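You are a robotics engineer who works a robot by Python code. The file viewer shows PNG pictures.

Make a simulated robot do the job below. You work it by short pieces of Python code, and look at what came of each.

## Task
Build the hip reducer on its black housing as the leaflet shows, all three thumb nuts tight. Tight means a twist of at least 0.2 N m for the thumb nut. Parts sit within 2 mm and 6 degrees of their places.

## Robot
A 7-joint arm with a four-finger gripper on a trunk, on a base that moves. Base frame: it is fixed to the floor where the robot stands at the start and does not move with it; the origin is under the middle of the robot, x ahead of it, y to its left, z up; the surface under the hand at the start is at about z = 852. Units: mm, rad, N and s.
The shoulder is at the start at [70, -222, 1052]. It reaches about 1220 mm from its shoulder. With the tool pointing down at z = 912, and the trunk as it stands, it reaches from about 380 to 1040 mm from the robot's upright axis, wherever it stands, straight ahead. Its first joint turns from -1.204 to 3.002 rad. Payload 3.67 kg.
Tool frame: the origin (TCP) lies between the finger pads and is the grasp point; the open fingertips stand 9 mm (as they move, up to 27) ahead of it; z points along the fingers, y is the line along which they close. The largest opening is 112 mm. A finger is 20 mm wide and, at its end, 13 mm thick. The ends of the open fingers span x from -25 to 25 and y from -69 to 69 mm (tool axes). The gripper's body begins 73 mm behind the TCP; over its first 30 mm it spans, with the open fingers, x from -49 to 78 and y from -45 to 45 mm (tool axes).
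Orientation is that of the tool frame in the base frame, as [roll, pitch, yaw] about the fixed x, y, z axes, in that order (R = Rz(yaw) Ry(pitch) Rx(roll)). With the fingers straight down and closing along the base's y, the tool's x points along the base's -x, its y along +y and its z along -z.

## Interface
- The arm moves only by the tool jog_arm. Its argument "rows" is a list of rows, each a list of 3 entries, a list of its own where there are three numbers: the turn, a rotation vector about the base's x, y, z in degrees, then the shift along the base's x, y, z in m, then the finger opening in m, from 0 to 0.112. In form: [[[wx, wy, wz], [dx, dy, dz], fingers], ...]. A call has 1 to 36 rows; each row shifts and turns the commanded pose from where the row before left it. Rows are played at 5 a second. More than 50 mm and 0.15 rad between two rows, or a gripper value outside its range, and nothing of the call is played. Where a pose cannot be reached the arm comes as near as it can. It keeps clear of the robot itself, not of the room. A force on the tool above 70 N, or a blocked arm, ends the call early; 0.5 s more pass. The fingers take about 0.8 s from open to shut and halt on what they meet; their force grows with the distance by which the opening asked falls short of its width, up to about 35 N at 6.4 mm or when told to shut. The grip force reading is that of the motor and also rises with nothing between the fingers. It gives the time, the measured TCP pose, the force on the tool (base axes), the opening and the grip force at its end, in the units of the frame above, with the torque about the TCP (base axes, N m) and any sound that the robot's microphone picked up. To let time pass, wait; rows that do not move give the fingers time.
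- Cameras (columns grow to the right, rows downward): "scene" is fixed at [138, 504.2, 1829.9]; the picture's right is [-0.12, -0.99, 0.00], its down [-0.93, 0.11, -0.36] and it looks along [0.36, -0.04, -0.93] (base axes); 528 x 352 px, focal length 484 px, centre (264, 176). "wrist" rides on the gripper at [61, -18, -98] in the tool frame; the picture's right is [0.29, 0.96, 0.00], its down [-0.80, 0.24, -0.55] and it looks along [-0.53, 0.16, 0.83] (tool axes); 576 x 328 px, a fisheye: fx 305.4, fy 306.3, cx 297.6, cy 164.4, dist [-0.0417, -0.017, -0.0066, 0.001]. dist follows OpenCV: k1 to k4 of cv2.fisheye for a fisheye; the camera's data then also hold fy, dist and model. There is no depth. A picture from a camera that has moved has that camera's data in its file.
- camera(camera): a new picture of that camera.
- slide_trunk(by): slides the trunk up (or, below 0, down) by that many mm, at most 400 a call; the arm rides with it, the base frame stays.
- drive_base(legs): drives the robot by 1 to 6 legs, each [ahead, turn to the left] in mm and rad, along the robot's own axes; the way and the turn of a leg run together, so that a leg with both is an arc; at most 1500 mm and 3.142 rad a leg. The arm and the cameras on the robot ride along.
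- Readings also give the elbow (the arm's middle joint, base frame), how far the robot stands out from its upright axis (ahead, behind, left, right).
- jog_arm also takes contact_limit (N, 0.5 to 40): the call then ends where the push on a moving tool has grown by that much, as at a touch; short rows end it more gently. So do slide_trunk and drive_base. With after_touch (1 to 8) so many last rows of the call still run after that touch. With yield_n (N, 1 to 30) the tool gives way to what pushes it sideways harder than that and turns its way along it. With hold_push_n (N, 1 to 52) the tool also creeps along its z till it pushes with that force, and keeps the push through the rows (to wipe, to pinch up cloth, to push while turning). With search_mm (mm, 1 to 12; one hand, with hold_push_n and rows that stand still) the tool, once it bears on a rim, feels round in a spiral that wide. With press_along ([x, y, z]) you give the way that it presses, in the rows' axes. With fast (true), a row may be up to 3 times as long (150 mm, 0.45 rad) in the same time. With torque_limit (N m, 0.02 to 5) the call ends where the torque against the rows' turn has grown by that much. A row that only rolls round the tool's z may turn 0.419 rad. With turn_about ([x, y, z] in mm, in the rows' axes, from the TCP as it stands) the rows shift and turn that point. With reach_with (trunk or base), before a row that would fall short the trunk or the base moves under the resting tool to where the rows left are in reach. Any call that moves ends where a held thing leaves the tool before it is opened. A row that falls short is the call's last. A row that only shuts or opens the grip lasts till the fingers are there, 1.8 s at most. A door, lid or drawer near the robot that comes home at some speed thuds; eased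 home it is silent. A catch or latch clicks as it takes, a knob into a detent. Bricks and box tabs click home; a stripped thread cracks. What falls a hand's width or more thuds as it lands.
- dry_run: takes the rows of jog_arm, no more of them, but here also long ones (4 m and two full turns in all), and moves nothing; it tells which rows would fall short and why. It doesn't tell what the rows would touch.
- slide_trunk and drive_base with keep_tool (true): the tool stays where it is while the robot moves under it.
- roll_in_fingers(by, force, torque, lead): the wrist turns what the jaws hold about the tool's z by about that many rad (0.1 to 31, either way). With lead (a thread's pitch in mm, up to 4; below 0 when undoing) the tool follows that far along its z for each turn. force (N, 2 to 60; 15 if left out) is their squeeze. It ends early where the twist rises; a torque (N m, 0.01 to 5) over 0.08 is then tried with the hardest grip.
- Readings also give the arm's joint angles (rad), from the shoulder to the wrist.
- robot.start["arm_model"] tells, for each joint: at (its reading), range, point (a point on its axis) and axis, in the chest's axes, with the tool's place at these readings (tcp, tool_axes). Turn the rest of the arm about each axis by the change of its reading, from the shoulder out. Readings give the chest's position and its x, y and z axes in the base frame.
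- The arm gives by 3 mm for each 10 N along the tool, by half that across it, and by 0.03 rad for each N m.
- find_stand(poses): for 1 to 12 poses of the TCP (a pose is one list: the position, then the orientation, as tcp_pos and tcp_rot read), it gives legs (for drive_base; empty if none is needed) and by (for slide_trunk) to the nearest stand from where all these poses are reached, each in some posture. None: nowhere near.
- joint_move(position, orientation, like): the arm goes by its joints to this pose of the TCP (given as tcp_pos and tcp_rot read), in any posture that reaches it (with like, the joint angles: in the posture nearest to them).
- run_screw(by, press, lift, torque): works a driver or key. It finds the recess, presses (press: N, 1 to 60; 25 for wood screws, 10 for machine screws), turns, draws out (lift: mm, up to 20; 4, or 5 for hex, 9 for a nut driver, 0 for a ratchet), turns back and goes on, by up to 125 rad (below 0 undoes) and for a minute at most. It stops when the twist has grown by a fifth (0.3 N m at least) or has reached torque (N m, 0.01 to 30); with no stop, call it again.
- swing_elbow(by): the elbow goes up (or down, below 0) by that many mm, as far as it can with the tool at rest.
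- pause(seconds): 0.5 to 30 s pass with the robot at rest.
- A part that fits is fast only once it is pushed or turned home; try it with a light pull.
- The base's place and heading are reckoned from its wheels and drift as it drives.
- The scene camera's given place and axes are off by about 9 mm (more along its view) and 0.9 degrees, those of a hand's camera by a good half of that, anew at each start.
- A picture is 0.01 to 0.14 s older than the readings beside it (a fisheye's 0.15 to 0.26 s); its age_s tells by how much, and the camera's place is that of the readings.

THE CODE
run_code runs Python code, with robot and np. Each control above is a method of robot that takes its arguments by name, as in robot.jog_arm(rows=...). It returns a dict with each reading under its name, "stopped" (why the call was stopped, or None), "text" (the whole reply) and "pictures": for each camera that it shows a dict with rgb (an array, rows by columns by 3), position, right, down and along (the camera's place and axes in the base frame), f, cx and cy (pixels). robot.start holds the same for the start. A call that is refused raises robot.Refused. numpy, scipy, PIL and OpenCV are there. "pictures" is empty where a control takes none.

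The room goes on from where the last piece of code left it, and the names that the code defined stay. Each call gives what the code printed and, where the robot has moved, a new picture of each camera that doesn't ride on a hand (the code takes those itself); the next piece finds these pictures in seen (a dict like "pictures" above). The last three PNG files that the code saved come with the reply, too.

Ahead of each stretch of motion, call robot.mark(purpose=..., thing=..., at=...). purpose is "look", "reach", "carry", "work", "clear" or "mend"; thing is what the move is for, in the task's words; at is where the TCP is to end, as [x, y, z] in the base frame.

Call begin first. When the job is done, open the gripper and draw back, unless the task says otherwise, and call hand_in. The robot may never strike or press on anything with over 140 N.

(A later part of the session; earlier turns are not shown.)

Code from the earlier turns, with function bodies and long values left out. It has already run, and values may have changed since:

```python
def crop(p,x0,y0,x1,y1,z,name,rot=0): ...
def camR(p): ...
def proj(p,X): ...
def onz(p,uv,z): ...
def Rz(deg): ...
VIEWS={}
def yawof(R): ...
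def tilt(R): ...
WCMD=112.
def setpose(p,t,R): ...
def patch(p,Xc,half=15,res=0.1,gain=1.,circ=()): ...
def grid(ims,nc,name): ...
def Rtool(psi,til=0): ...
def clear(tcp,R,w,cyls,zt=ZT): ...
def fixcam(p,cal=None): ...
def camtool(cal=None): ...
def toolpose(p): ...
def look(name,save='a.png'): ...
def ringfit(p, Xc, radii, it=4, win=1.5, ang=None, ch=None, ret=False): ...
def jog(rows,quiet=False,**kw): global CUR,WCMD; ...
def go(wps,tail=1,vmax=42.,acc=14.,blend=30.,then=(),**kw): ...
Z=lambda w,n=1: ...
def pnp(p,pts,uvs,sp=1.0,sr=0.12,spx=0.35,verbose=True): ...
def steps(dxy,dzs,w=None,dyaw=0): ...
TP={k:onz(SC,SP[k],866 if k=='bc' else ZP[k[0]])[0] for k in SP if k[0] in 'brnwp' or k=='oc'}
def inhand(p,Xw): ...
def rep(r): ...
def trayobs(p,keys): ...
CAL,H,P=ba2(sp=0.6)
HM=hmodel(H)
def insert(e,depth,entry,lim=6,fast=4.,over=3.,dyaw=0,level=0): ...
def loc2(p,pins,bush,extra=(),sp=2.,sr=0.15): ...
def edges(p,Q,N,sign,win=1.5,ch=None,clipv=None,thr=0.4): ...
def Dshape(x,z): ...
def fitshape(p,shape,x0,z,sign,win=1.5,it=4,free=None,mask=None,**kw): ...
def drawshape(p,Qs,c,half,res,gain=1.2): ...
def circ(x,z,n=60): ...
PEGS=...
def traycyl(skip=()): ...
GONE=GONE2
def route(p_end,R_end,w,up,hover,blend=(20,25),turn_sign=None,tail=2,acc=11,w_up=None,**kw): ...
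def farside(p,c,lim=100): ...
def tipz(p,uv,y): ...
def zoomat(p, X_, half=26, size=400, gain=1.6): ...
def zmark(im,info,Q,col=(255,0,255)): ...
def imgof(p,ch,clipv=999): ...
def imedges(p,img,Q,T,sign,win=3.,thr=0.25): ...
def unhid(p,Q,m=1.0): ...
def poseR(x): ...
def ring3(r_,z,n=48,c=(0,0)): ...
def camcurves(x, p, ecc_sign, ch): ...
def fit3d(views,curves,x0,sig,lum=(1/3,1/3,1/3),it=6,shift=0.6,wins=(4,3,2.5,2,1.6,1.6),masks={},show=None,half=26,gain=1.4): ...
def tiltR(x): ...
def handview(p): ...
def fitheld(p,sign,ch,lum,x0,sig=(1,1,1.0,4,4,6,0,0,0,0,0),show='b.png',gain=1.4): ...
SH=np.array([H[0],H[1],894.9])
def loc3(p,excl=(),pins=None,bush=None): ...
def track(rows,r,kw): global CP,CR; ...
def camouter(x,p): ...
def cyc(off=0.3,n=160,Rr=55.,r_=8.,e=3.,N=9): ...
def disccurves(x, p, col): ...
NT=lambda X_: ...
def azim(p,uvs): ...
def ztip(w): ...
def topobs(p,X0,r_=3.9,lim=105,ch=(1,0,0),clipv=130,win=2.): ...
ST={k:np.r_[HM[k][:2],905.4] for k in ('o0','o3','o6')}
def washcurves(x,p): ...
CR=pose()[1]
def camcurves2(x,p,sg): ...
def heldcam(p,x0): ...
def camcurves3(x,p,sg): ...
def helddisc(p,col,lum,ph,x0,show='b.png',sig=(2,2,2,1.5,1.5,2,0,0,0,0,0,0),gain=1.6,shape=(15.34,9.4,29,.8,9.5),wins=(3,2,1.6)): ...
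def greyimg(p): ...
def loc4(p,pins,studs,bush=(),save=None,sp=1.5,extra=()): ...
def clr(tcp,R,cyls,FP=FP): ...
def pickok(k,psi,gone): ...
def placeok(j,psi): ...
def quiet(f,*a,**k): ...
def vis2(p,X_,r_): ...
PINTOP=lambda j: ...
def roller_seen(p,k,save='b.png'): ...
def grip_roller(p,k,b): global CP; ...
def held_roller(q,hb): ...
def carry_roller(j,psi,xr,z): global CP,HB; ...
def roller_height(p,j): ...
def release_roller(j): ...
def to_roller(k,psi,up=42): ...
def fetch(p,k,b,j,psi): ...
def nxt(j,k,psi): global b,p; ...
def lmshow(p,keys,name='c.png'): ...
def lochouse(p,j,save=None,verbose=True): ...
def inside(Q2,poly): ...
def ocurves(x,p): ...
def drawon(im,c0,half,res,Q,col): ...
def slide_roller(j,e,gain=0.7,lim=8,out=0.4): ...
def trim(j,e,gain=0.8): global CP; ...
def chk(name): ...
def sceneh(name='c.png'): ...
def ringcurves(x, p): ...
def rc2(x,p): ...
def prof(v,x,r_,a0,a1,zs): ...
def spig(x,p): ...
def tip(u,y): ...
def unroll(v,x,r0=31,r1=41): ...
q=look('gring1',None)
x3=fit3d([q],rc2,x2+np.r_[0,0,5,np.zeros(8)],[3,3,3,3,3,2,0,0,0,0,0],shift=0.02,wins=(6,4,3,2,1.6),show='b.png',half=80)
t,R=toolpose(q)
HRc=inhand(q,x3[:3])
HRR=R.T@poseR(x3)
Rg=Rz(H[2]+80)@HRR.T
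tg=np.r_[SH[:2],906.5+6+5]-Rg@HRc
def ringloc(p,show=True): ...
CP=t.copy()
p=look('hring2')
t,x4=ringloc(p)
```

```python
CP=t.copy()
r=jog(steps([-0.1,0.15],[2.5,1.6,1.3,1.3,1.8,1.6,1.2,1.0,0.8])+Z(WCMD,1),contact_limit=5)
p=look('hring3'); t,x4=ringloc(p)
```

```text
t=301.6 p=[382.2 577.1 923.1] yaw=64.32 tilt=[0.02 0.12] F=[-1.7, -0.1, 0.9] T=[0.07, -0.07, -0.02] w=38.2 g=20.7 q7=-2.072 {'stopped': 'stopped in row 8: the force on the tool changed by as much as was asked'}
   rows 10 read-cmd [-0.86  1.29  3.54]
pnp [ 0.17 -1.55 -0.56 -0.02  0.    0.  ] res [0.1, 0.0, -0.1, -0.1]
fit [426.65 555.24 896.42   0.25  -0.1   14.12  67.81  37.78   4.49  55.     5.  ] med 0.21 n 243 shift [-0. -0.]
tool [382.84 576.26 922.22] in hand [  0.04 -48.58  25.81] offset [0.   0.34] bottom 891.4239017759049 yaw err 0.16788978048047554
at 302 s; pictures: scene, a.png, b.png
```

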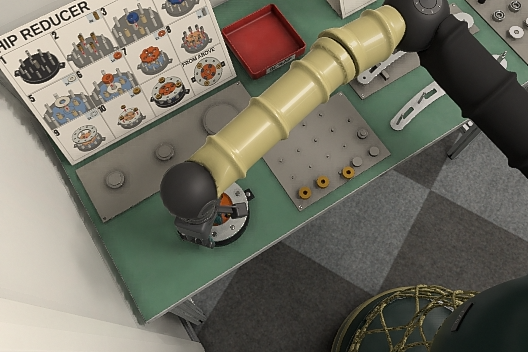

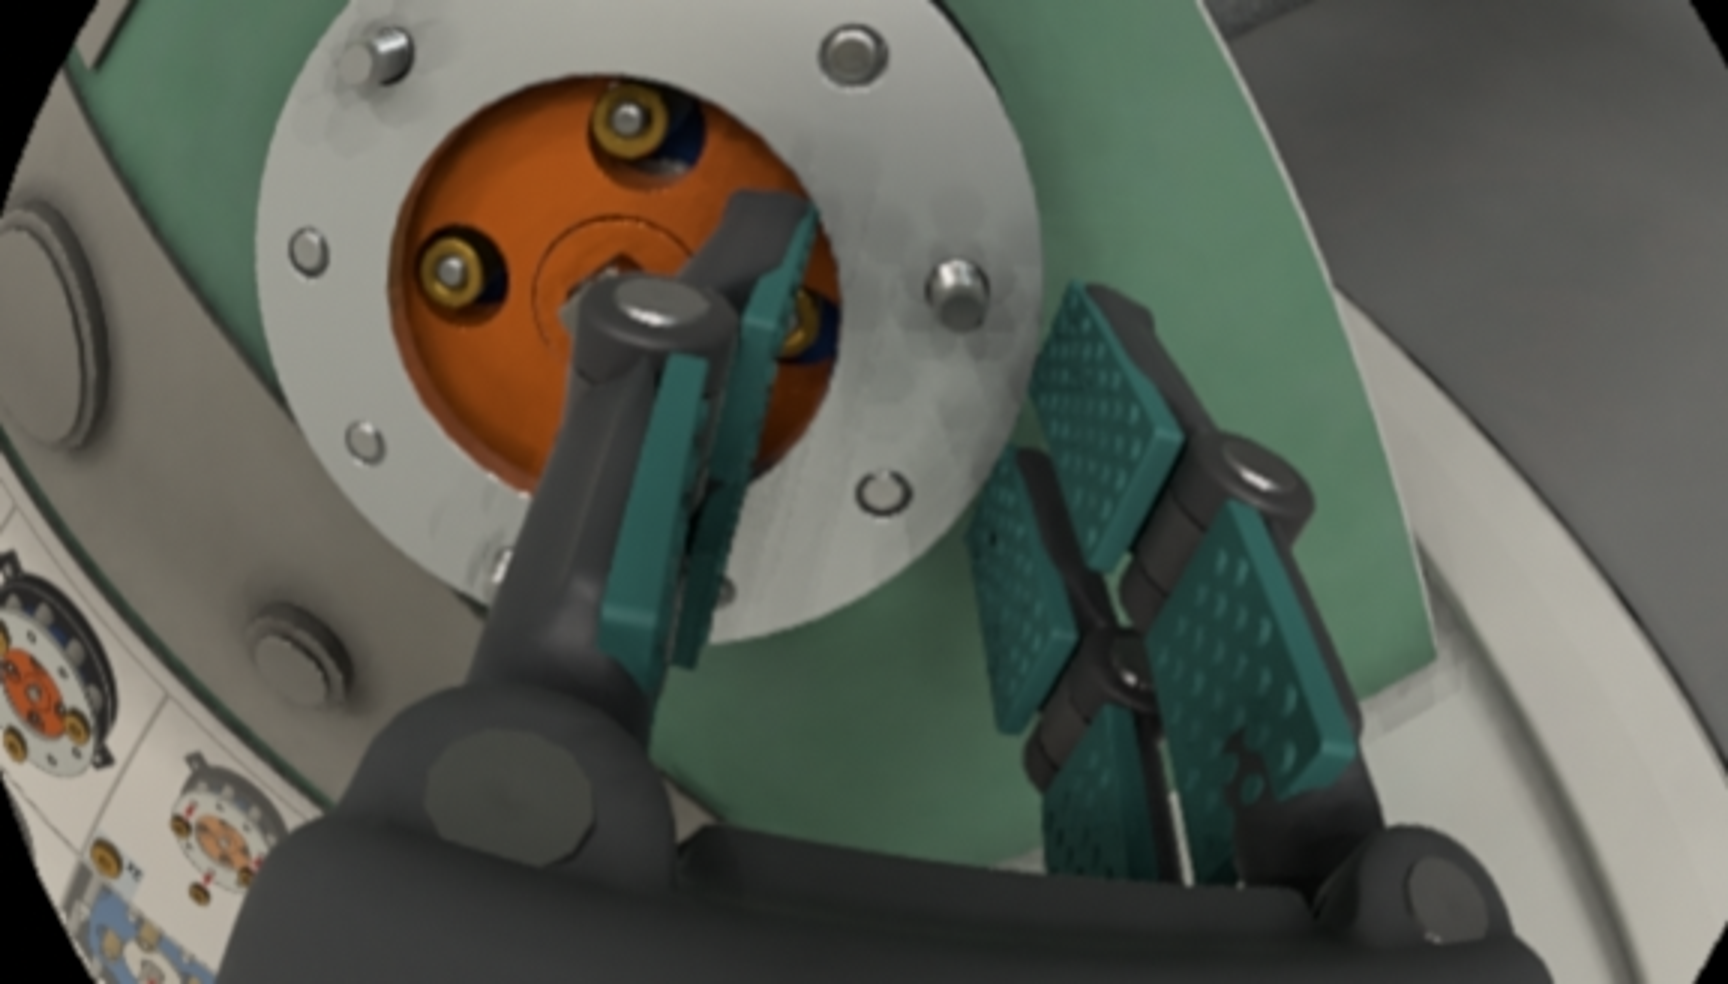

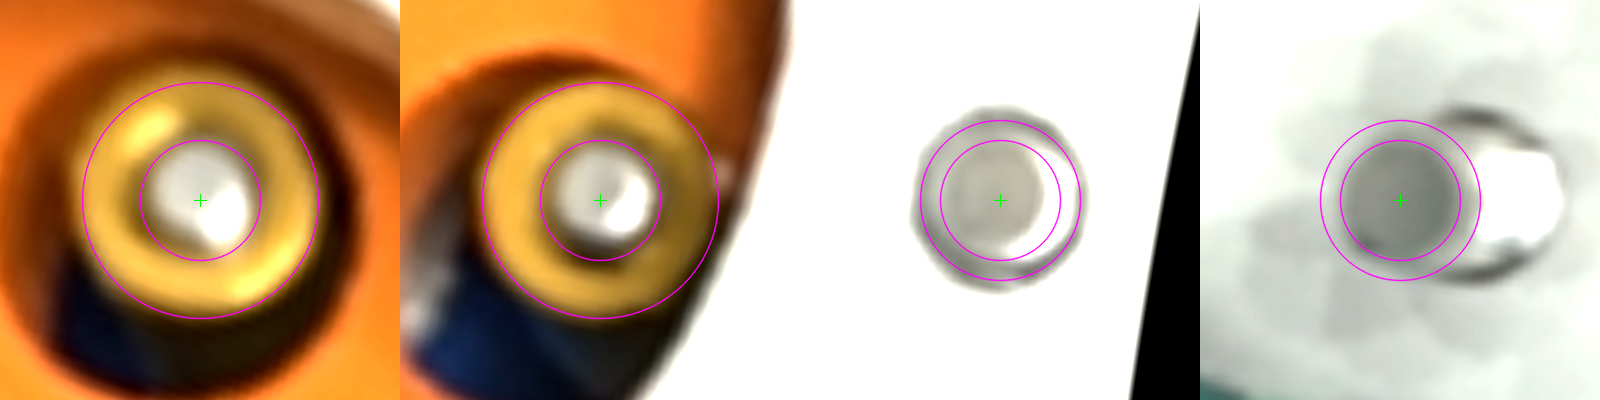

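```python
ims=[]
for k in ('n0','n1','n2'):
    c=[]
    for n,v in VIEWS.items():
        X_=TP[k]
        if vis2(v,X_,15) and vis2(v,X_-[0,0,14],14): d=v['position']-X_; c.append((np.linalg.norm(d),n,np.degrees(np.arctan2(d[2],np.hypot(*d[:2]))),np.degrees(np.arctan2(d[1],d[0]))))
    c.sort(); print(k,TP[k],[(n,int(d),int(el),int(az)) for d,n,el,az in c[:22]])
```

```text
n0 [440.41 364.43 869.5 ] [('gr6', 179, 45, -22), ('p1', 180, 53, -73), ('pr6', 192, 49, -23), ('g3', 192, 42, -14), ('p2', 200, 44, -14), ('v3', 222, 60, -24), ('rel1', 224, 41, 93), ('h1b', 238, 37, 100), ('hwa2', 241, 37, 113), ('hwa3', 241, 37, 113), ('h1_', 246, 46, 94), ('hwa', 248, 39, 113), ('h1', 252, 41, 100), ('rel7', 254, 36, 99), ('h7b', 255, 35, 100), ('h0_', 256, 47, 99), ('h7_', 269, 39, 100), ('h3', 278, 36, 90), ('h3b', 280, 35, 90), ('h6_', 290, 39, 96), ('v1', 389, 74, 129)]
n1 [459.06 322.84 869.5 ] [('goc', 138, 74, 55), ('g2', 143, 64, 18), ('poc', 154, 75, 47), ('p1b', 155, 67, 20), ('p1', 157, 66, -78), ('gr6', 161, 52, -3), ('pr6', 175, 56, -4), ('gr5', 186, 44, -36), ('pr5', 198, 47, -35), ('pwa', 202, 43, -71), ('v3', 210, 67, -2), ('rel1', 258, 35, 98), ('h1b', 274, 31, 103), ('h1_', 278, 39, 98), ('h1', 287, 35, 102), ('rel7', 291, 30, 102), ('h7b', 292, 30, 102), ('h7_', 305, 34, 102), ('v1', 403, 68, 125)]
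n2 [471.83 265.21 869.5 ] [('gwa', 150, 53, -69), ('goc', 160, 56, 84), ('gr7', 173, 49, 21), ('pr7', 184, 51, 20), ('gr8', 197, 41, 14), ('pr8', 209, 44, 15), ('gr0', 219, 36, 62), ('h1_', 325, 33, 99), ('h1', 337, 29, 102), ('rel7', 343, 25, 102), ('h7b', 344, 25, 102), ('h7_', 355, 29, 102), ('v1', 427, 61, 118)]
at 302 s; pictures: none, as the robot has not moved
```

```python
NV={'n0':['gr6','p1','g3','v3','rel1'],'n1':['goc','g2','p1','gr6','gr5'],'n2':['gwa','goc','gr7','gr8','gr0']}
ims=[zoomat(VIEWS[n],TP[k]-[0,0,5],24,320,1.3)[0] for k in NV for n in NV[k]]
grid(ims,5,'b.png')
```

```text
at 302 s; pictures: b.png
```

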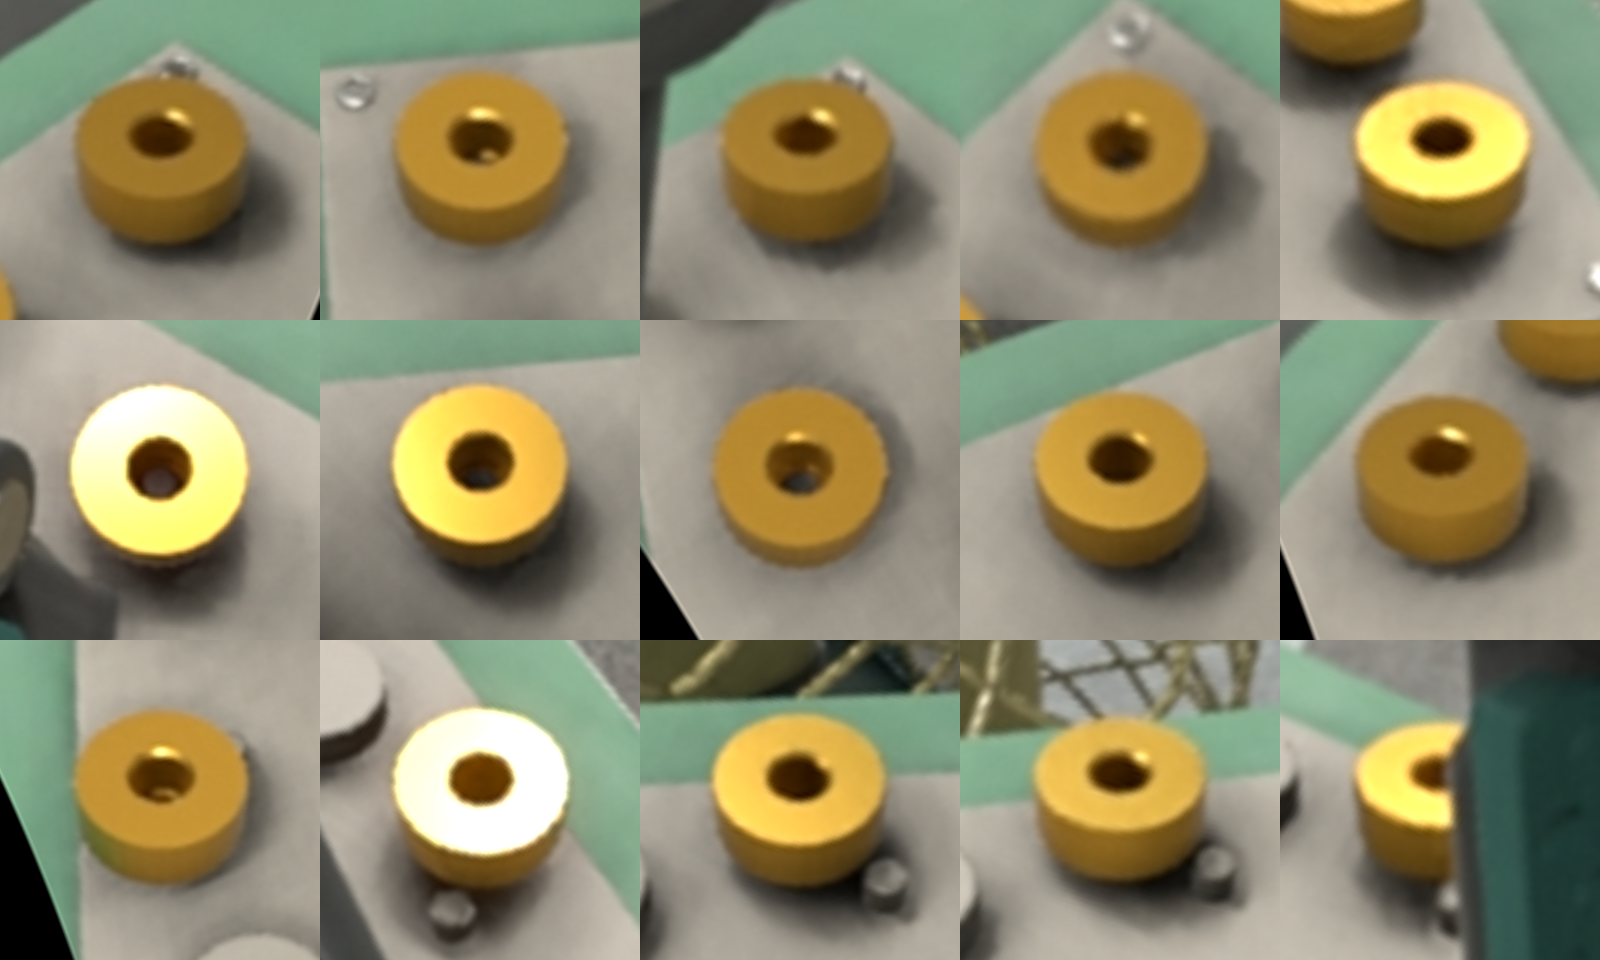

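```python
def nutcurves(x,p):
    # x: top centre, tilt, -, head r, bore r, head height
    R=poseR(x); c=x[:3]; cv=R.T@(p['position']-c); out=[]
    Q,T=ring3(x[6],0,72); s_=((cv-Q)[:,:2]*Q[:,:2]).sum(1)/x[6]/np.linalg.norm((cv-Q)[:,:2],axis=1)
    out.append((Q@R.T+c,T@R.T,-1,(0.6,0.2,-0.8),s_<-0.15))
    out.append((Q@R.T+c,T@R.T,-1,(0.6,0.4,0),s_>0.5))
    out.append(((Q-[0,0,x[8]])@R.T+c,T@R.T,-1,(0.6,0.2,-0.8),s_>0.4))
    Q,T=ring3(x[7],0,30); out.append((Q@R.T+c,T@R.T,1,'lum',np.ones(30,bool)))
    return out
XN={}
for k in NV:
    XN[k]=fit3d([VIEWS[n] for n in NV[k]],nutcurves,np.r_[TP[k],0,0,0,13,4.7,10],[2,2,2,3,3,0,1,1,3],shift=1.0,show='b.png' if k=='n1' else None,half=22)
print(PEGS)
```

```text
fit [439.95 365.23 868.75  -0.2   -0.16   0.    12.53   4.46   9.38] med 0.1 n 574 shift [-0.12  0.73 -0.37  0.33 -0.5   0.18  0.37 -0.64 -0.57  0.61]
fit [459.03 322.84 870.15  -1.06  -0.04   0.    12.53   4.7    9.07] med 0.15 n 562 shift [-0.83  0.43 -0.56  0.35 -0.14 -0.1   0.12 -0.46 -0.41  0.31]
fit [471.67 265.86 869.89  -0.57  -0.35   0.    12.6    4.66   9.47] med 0.12 n 544 shift [-0.53 -0.06 -1.13  0.84  0.46  1.26  0.13  1.02 -0.04 -0.09]
{'pg0': (array([583., 378., 862.]), 2.5), 'pg1': (array([541., 361., 862.]), 2.5), 'pg2': (array([524.5, 400. , 862. ]), 2.5), 'pg3': (array([563., 420., 862.]), 2.5), 'pg4': (array([579.5, 277. , 862. ]), 2.5), 'pg5': (array([597.5, 235. , 862. ]), 2.5), 'pg6': (array([537., 258., 862.]), 2.5), 'pg7': (array([519.5, 299.5, 862. ]), 2.5), 'pg8': (array([478. , 281.5, 862. ]), 2.5), 'pg9': (array([499., 343., 862.]), 2.5)}
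at 302 s; pictures: b.png
```

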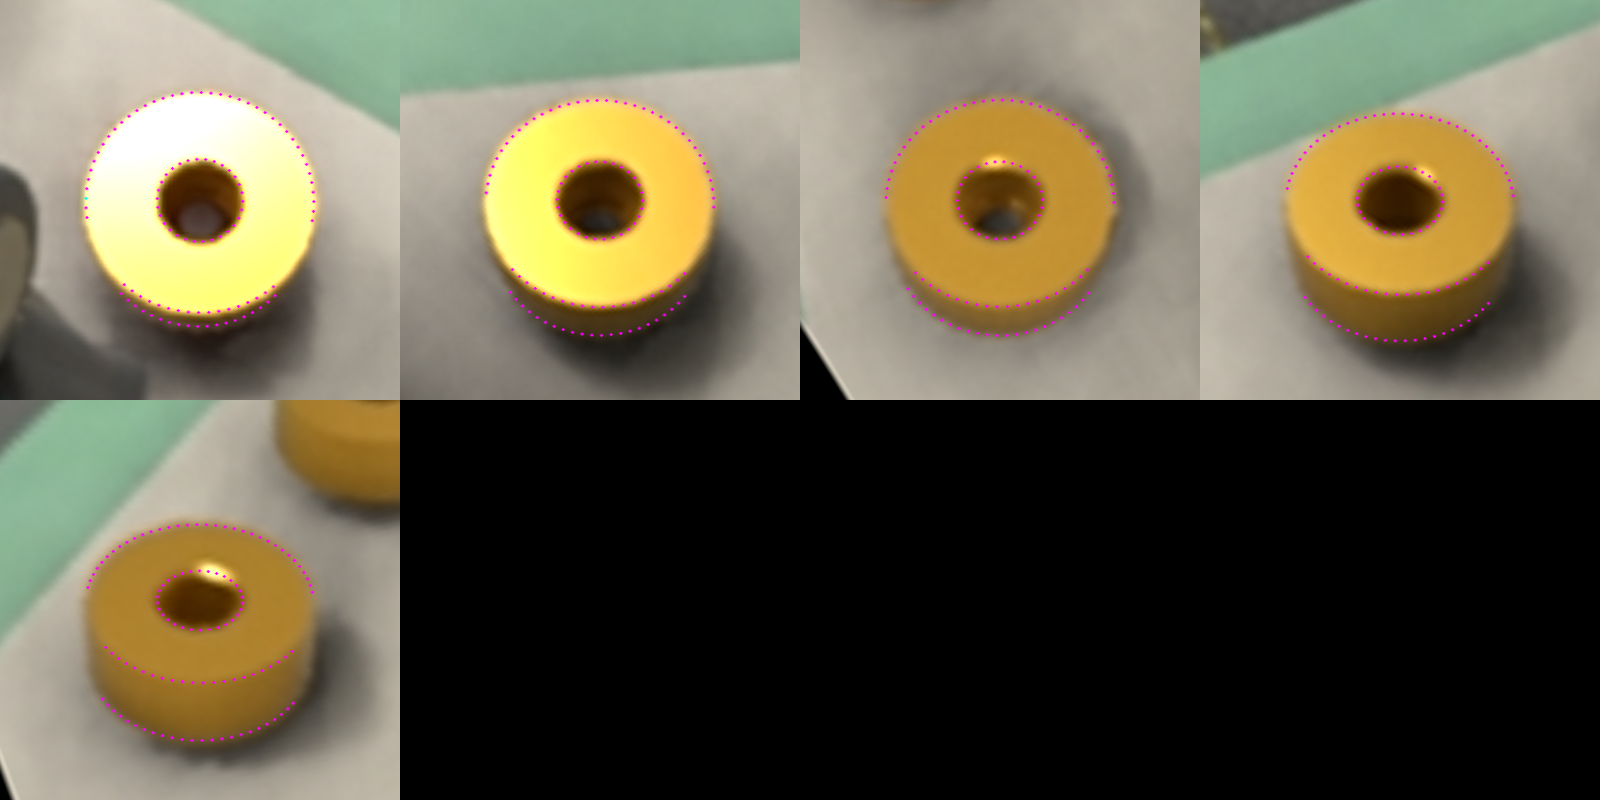

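```python
c=[]
for k in NV:
    for n,v in VIEWS.items():
        X_=TP[k]
        if vis2(v,X_-[0,0,14],9) and vis2(v,X_-[0,0,8],13): d=v['position']-X_; c.append((np.degrees(np.arctan2(d[2],np.hypot(*d[:2]))),np.linalg.norm(d),k,n))
c.sort(); print([(int(a),int(b_),k,n) for a,b_,k,n in c[:12]])
grid([zoomat(VIEWS[n],TP[k]-[0,0,8],24,400,1.5)[0] for a,b_,k,n in c[:8]],4,'b.png')
# leaflet's picture of the nut
best=VIEWS['h1_']; crop(best,440,190,576,328,8,'c.png'); crop(VIEWS['h4_'],0,140,110,300,7,'a.png')
```

```text
[(25, 344, 'n2', 'h7b'), (25, 343, 'n2', 'rel7'), (26, 326, 'n2', 'h1b'), (29, 355, 'n2', 'h7_'), (29, 337, 'n2', 'h1'), (30, 292, 'n1', 'h7b'), (30, 291, 'n1', 'rel7'), (31, 274, 'n1', 'h1b'), (32, 269, 'n0', 'hbc3'), (33, 325, 'n2', 'h1_'), (34, 305, 'n1', 'h7_'), (35, 258, 'n1', 'rel1')]
at 302 s; pictures: b.png, c.png, a.png
```

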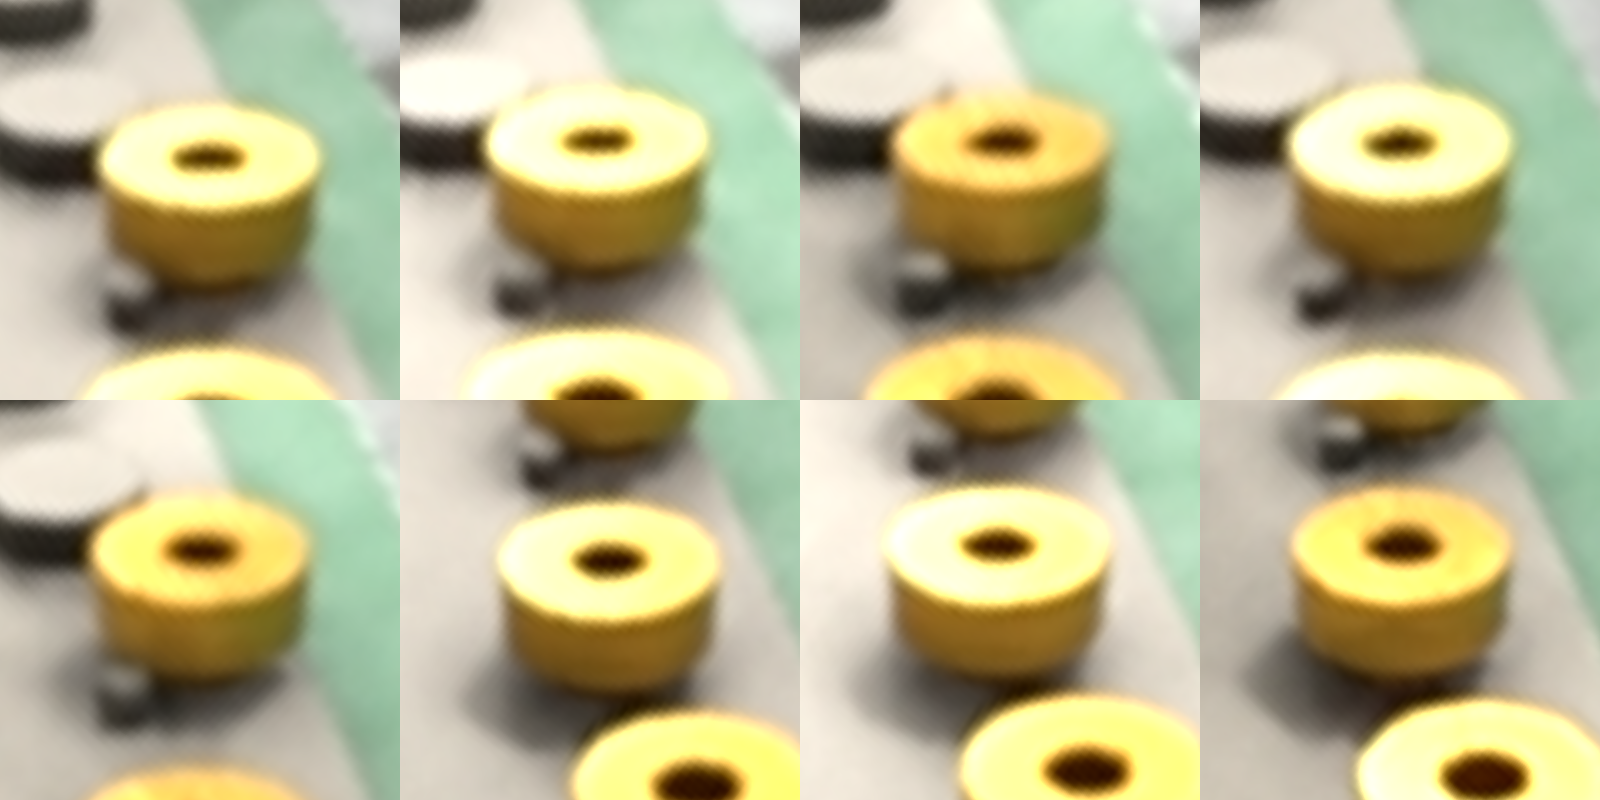

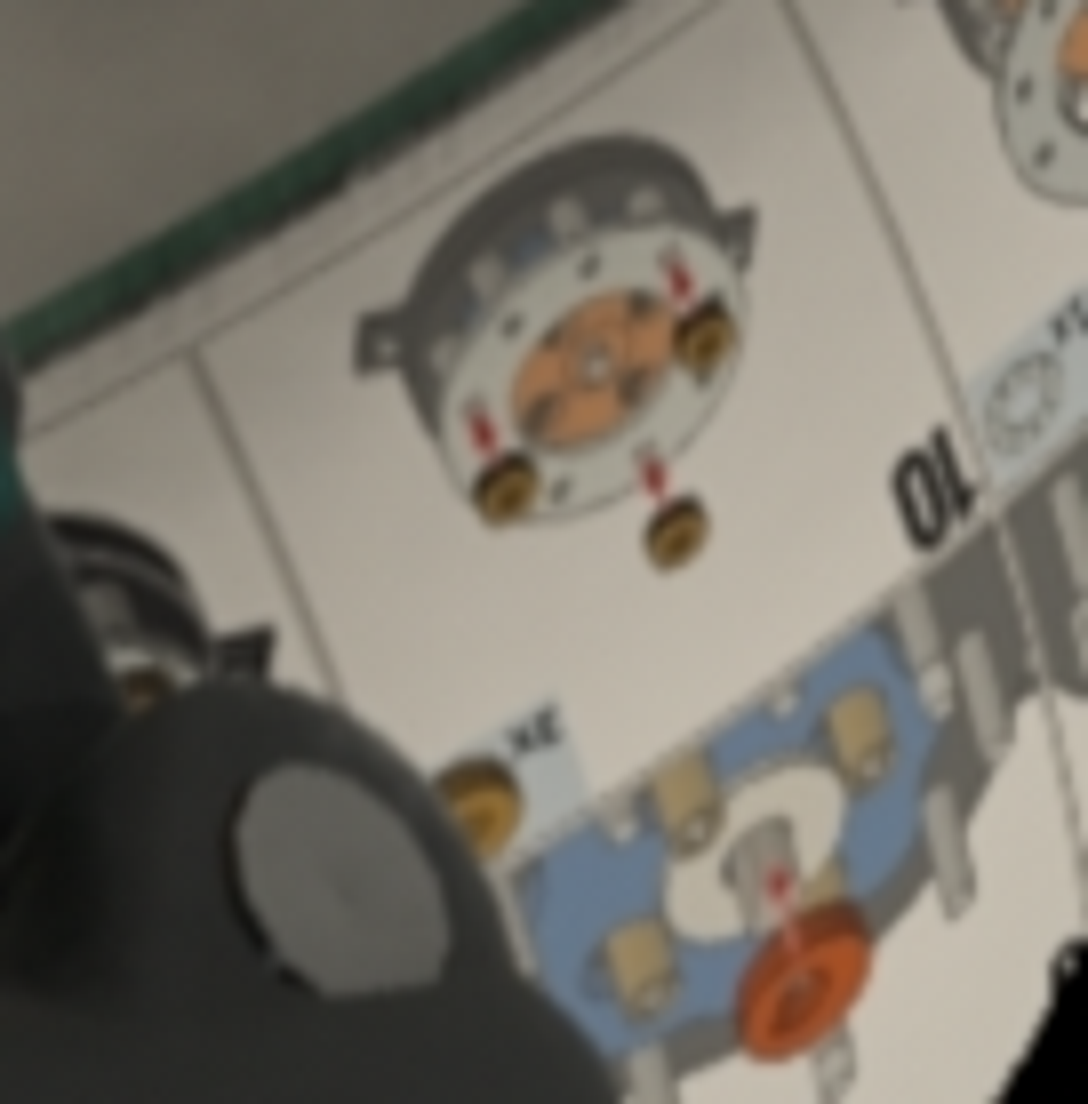

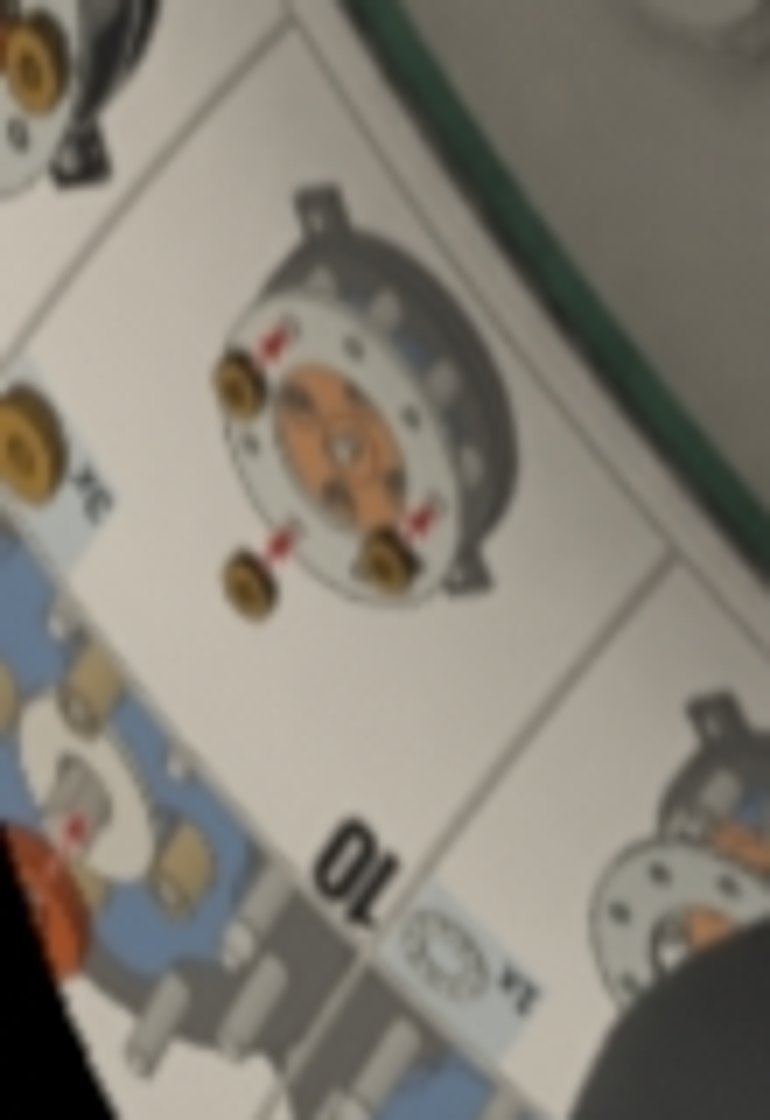

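```python
CP=t.copy()
robot.mark(purpose='clear',thing='cover ring',at=(CP+[0,0,25]).tolist())
jog(Z(45,2))
q=look('relring',None); t,x5=ringloc(q,False); RINGTOP=x5[2]
for k in XN: TP[k]=np.r_[XN[k][:2],869.6]
def nutclear(k,psi,w=34):
    R=Rtool(psi); cy={a:(TP[a],13) for a in ('n0','n1','n2') if a!=k and a not in GONE}; cy.update(PEGS)
    return clear(TP[k]+[0,0,19.5],R,w,cy,zt=28.5)
print(nutclear('n0',92))
def to_nut(k,psi,up=36,w_up=None):
    R=Rtool(psi); tg=TP[k]-R@[0.3,0,36]
    robot.mark(purpose='reach',thing='thumb nut',at=(tg-[0,0,16.5]).tolist())
    route(tg,R,34,up,40,blend=(18,24),acc=11,w_up=w_up)
    return look('p'+k)
if x5[2]<897.2 and np.abs(x5[3:5]).max()<0.8: p=to_nut('n0',92,w_up=45)
```

```text
t=302.8 p=[382.5 577.2 922.9] yaw=64.32 tilt=[0.02 0.12] F=[-0.8, 0.0, -0.4] T=[-0.02, 0.04, -0.03] w=44.9 g=0.0 q7=-2.072 {'mean force': [-0.13, -0.08, 0.31]}
   rows 2 read-cmd [-0.34  0.94  0.68]
pnp [ 0.25 -1.65 -0.41 -0.02  0.    0.  ] res [0.1, 0.0, -0.1, -0.1]
fit [427.06 554.93 896.58   0.24  -0.12  13.87  67.81  37.78   4.49  55.     5.  ] med 0.19 n 254 shift [-0. -0.]
tool [383.24 576.21 922.12] in hand [  0.25 -48.71  25.55] offset [0.41 0.03] bottom 891.5819471848359 yaw err -0.07596598375277885
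(np.float64(5.0), 'n1')
t=305.5 p=[440.4 365.3 905.1] yaw=91.71 tilt=[ 0.15 -0.05] F=[-0.2, 0.0, 0.5] T=[0.03, -0.01, -0.02] w=34.4 g=0.1 q7=-2.492 {'mean force': [0.54, 0.43, -0.36]}
   rows 13 read-cmd [ 0.46 -0.23 -0.5 ]
at 306 s; pictures: scene, a.png
```

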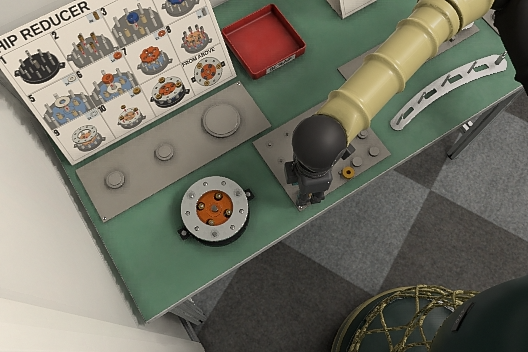

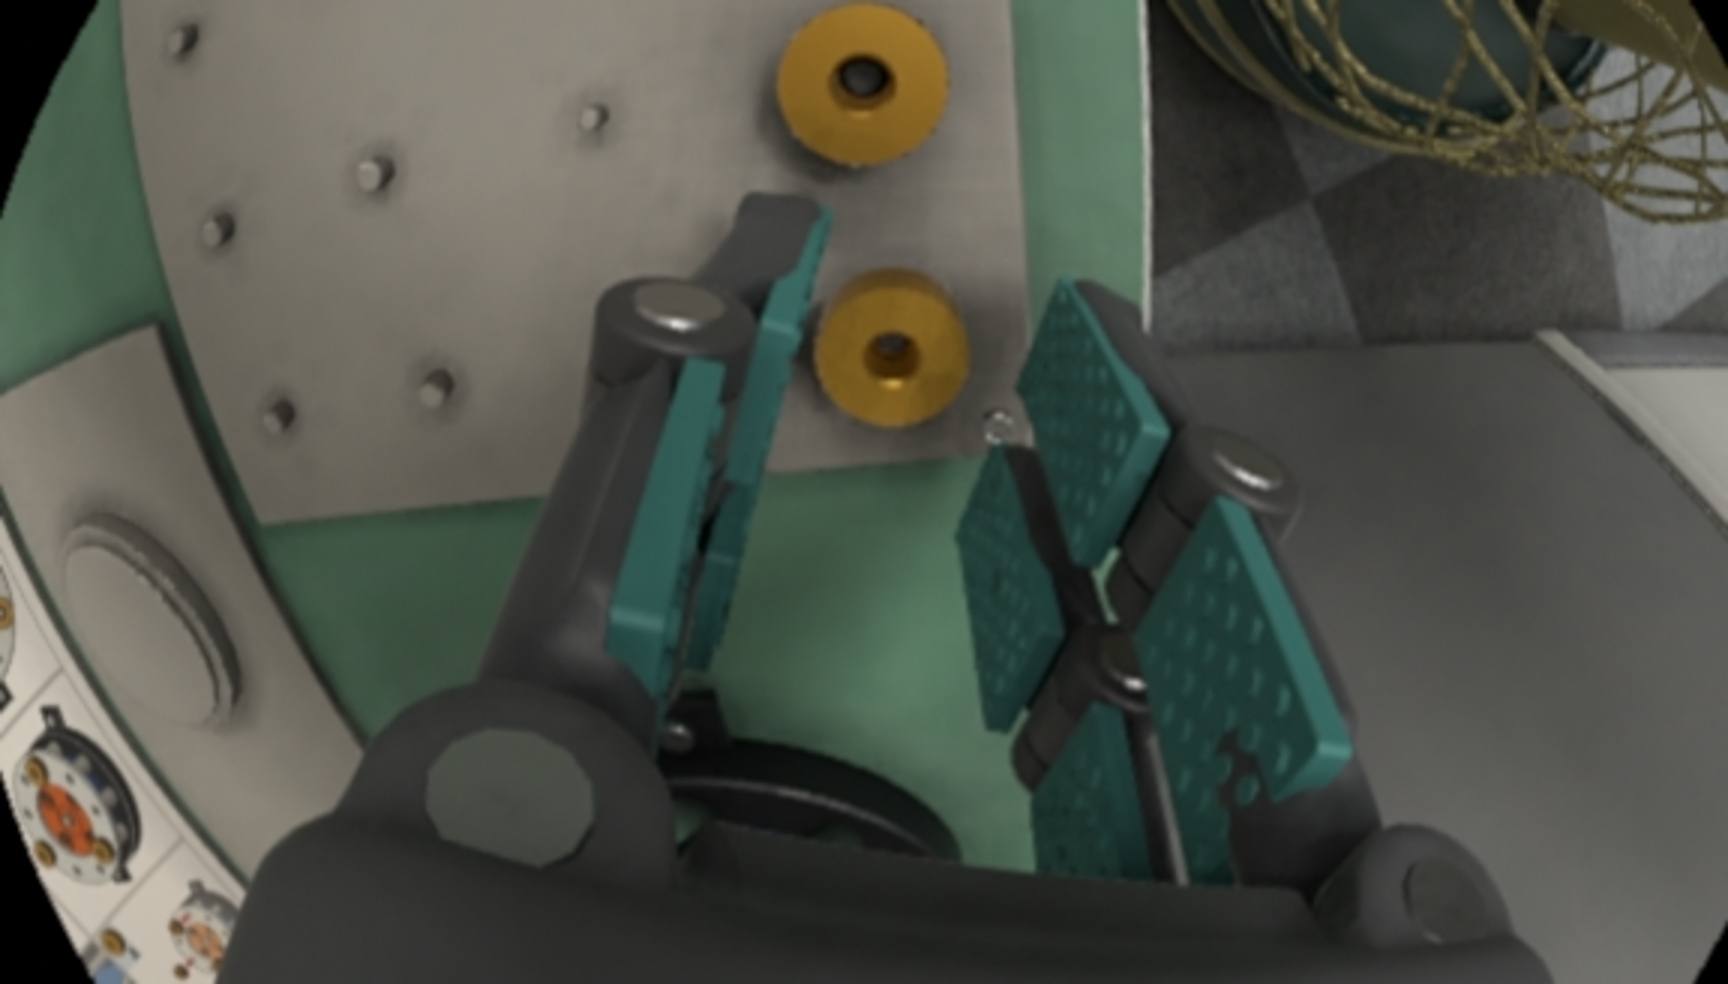

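```python
def nut_seen(p,k,show='b.png'):
    fixcam(p); pts=[];uv=[]
    for a in ('n0','n1','n2'):
        if a not in GONE and vis2(p,TP[a],9):
            x=quiet(fit3d,[p],nutcurves,np.r_[TP[a],0,0,0,12.6,4.65,9.4],[3,3,0,0,0,0,0.3,0.3,0.5],shift=0.02,wins=(5,4,3,2,1.6),show=show if a==k else None,half=22)
            pts.append(TP[a]); uv.append(proj(p,x[:3])[0]); print('  ',a,x[:2]-TP[a][:2],x[6:])
    pnp(p,pts,uv,sp=1.2,sr=0.1); hb=inhand(p,np.array(onz(p,uv[[i for i,a in enumerate(pts) if a is TP[k]][0]],869.6)).ravel()); print('   in hand',hb); return hb
hb=nut_seen(p,'n0')
def grip_nut(p,k,hb,w=19):
    global CP
    t,R=toolpose(p); CP=0.5*(CP+t); d=R@(hb-[0.4,-0.1,19.5])
    go([(CP+d,CR,None)],acc=5,tail=1,then=Z(w,2))
    q=look('g'+k); GONE.append(k); return q
if np.hypot(*hb[:2])<3.5: q=grip_nut(p,'n0',hb)
```

```text
n0 [ 1.45 -0.58] [12.44  4.59  9.04]
   n1 [0.76 0.39] [12.43  4.69  9.25]
pnp [-0.77 -0.72  2.8   0.    0.02  0.03] res [0.3, 0.2, -0.2, -0.2]
   in hand [-0.68 -0.95 38.29]
t=307.4 p=[441.2 367.1 884.6] yaw=91.71 tilt=[0.09 0.06] F=[0.2, 0.2, 0.6] T=[0.01, 0.01, 0.01] w=24.5 g=27.5 q7=-2.491 {'mean force': [0.12, -0.05, 0.07]}
   rows 7 read-cmd [ 0.78  1.02 -3.32]
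at 307 s; pictures: scene, b.png, a.png
```

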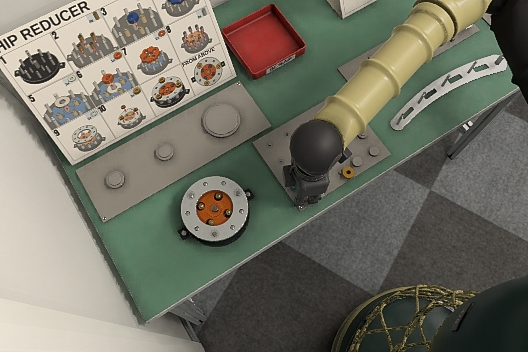

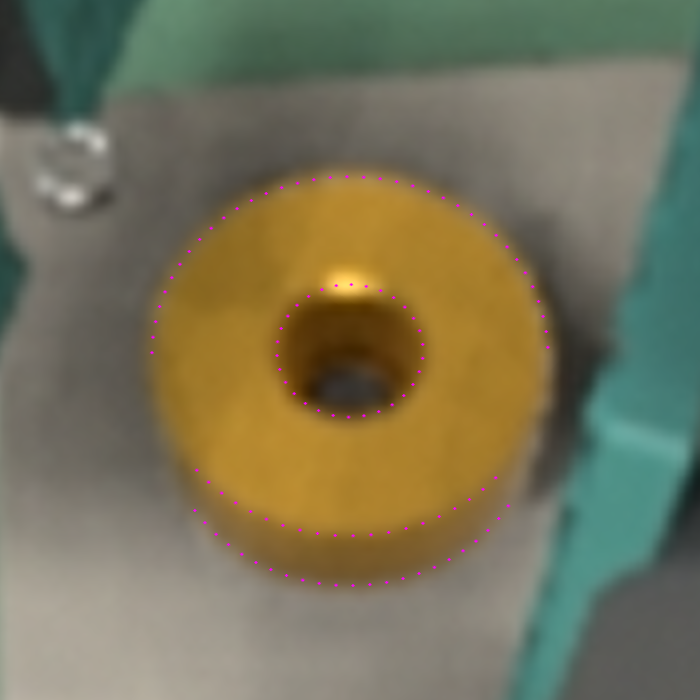

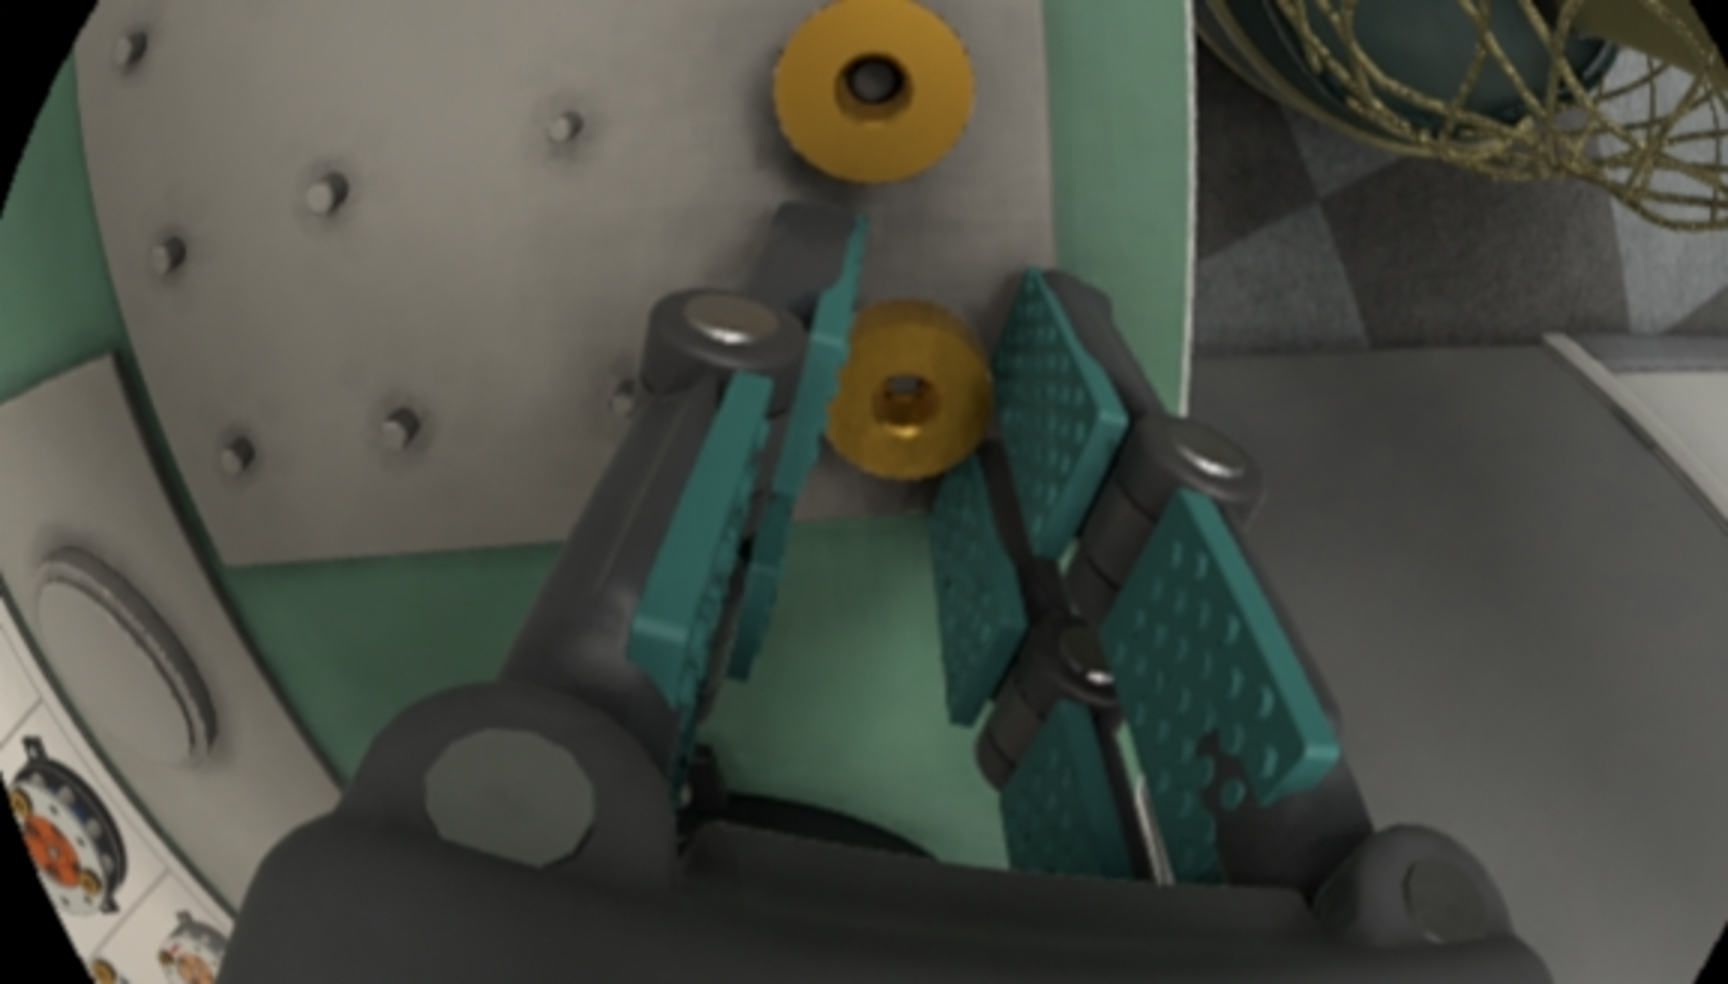

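```python
def held_nut(q,z0=18.5,show='b.png'):
    t,R=toolpose(q); X0=t+R@[0.3,-0.2,z0]
    x=quiet(fit3d,[q],nutcurves,np.r_[X0,0,0,0,12.62,4.7,9.3],[1,1,3,0,0,0,0.05,0.1,0.3],shift=0.02,wins=(5,4,3,2,1.6),show=show,half=22)
    h=inhand(q,x[:3]); tc,_=camtool(); ray=h-tc; h2=tc+ray*(0.3-tc[0])/ray[0]
    print('   held',h,x[6:],'if x=0.3',h2); return h,h2
h,h2=held_nut(q)
x_=quiet(fit3d,[q],nutcurves,np.r_[TP['n1'],0,0,0,12.62,4.7,9.3],[3,3,3,0,0,0,0.05,0.1,0.3],shift=0.02,wins=(5,4,3,2,1.6)); print('n1 in hand',inhand(q,x_[:3]),x_[6:])
```

```text
held [ 2.58 -0.09 16.66] [12.63  4.85  9.23] if x=0.3 [ 0.3   0.71 21.22]
n1 in hand [ 44.9  -17.23  16.94] [12.61  4.83  9.3 ]
at 307 s; pictures: b.png
```

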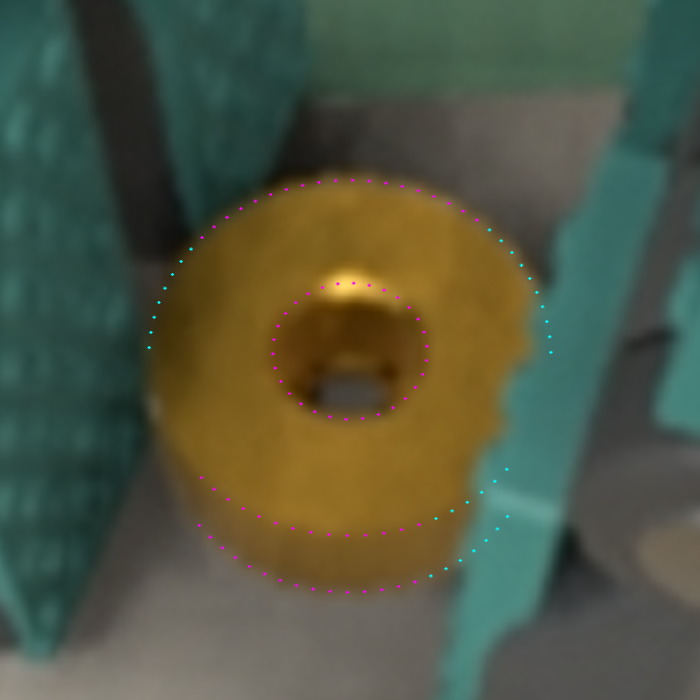

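```python
def held_nut(q,z0=18.5,show='b.png',x0=0.3):
    t,R=toolpose(q); X0=t+R@[x0,-0.2,z0]
    x=quiet(fit3d,[q],nutcurves,np.r_[X0,0,0,0,12.62,4.8,9.3],[3,3,4,0,0,0,0.02,0.1,0.3],shift=0.02,wins=(6,4,3,2,1.6),show=show,half=22)
    h=inhand(q,x[:3]); print('   nut in hand',h,x[6:]); return h
t,R=toolpose(q); d=R@(h-[0.3,-0.2,18.5]); print(d)
robot.mark(purpose='mend',thing='thumb nut',at=(CP+d).tolist())
jog(Z(30,1)+[[[0,0,0],(d/1000).tolist(),0.030]]+Z(30,1))
q=look('gn0b',None); h=held_nut(q)
```

```text
[-0.05 -2.29  1.83]
t=308.6 p=[441.6 364.4 888.1] yaw=91.76 tilt=[-0.09  0.11] F=[0.6, -0.8, 0.0] T=[-0.02, 0.0, 0.01] w=29.7 g=0.0 q7=-2.492 
   rows 3 read-cmd [ 1.11  0.45 -1.16]
   nut in hand [ 1.09 -0.43 17.69] [12.62  4.68  9.38]
at 309 s; pictures: scene, b.png
```

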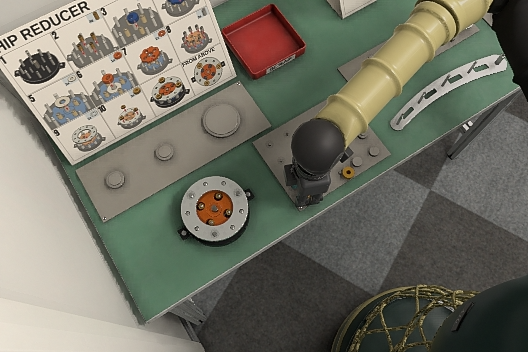

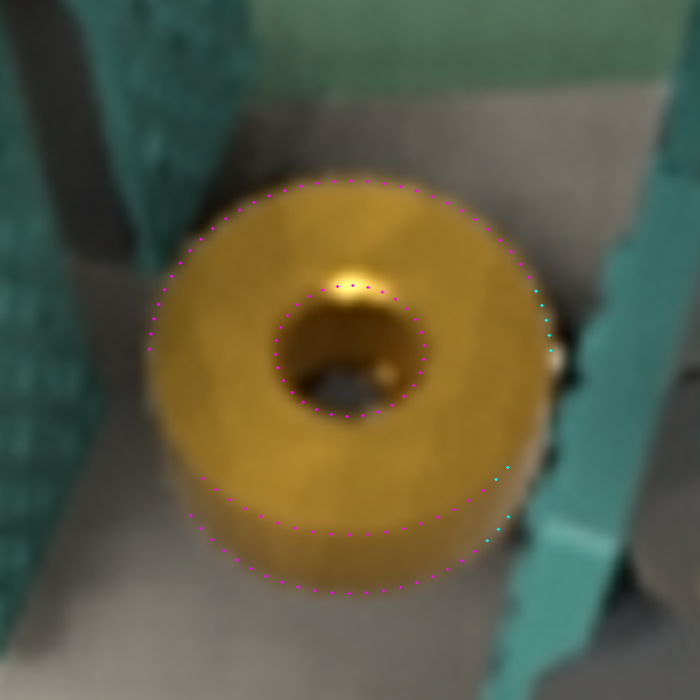

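```python
t,R=toolpose(q); d=R@np.r_[h[0]-0.35,0,0]
jog([[[0,0,0],(d/1000).tolist(),0.030]]+Z(18.5,2))
q=look('gn0c',None); h=held_nut(q)
def carry_nut(j,h,psi=100):
    global HN
    HN=np.array([h[0],-0.2,h[2]]); R=Rtool(psi); tg=np.r_[HM['o%d'%j][:2],906.5+5]-R@(HN+[0,0,15.5])
    robot.mark(purpose='carry',thing='thumb nut',at=(tg-[0,0,8]).tolist())
    go([(CP+[0,0,72],CR,None),(np.r_[tg[:2],966],R,None),(tg,R,None)],acc=10,blend=[36,13],tail=2)
    return look('hn%d'%j)
if abs(h[0]-0.35)<0.9: p=carry_nut(0,h)
```

```text
t=309.8 p=[440.5 364.3 888.4] yaw=91.76 tilt=[-0.21  0.11] F=[0.2, 0.4, 0.5] T=[0.02, 0.03, 0.0] w=23.9 g=20.5 q7=-2.492 {'mean force': [-0.05, 0.01, 0.31]}
   rows 3 read-cmd [-0.18  1.02 -0.68]
   nut in hand [-0.31 -0.13 19.04] [12.62  4.45  9.11]
t=312.6 p=[447.8 505.1 944.5] yaw=99.90 tilt=[ 0.28 -0.07] F=[0.5, -0.1, 0.2] T=[0.02, 0.03, 0.01] w=23.9 g=21.0 q7=-2.74 {'mean force': [0.17, 0.11, -0.5]}
   rows 12 read-cmd [-1.01  0.75 -1.54]
at 313 s; pictures: scene, b.png, a.png
```

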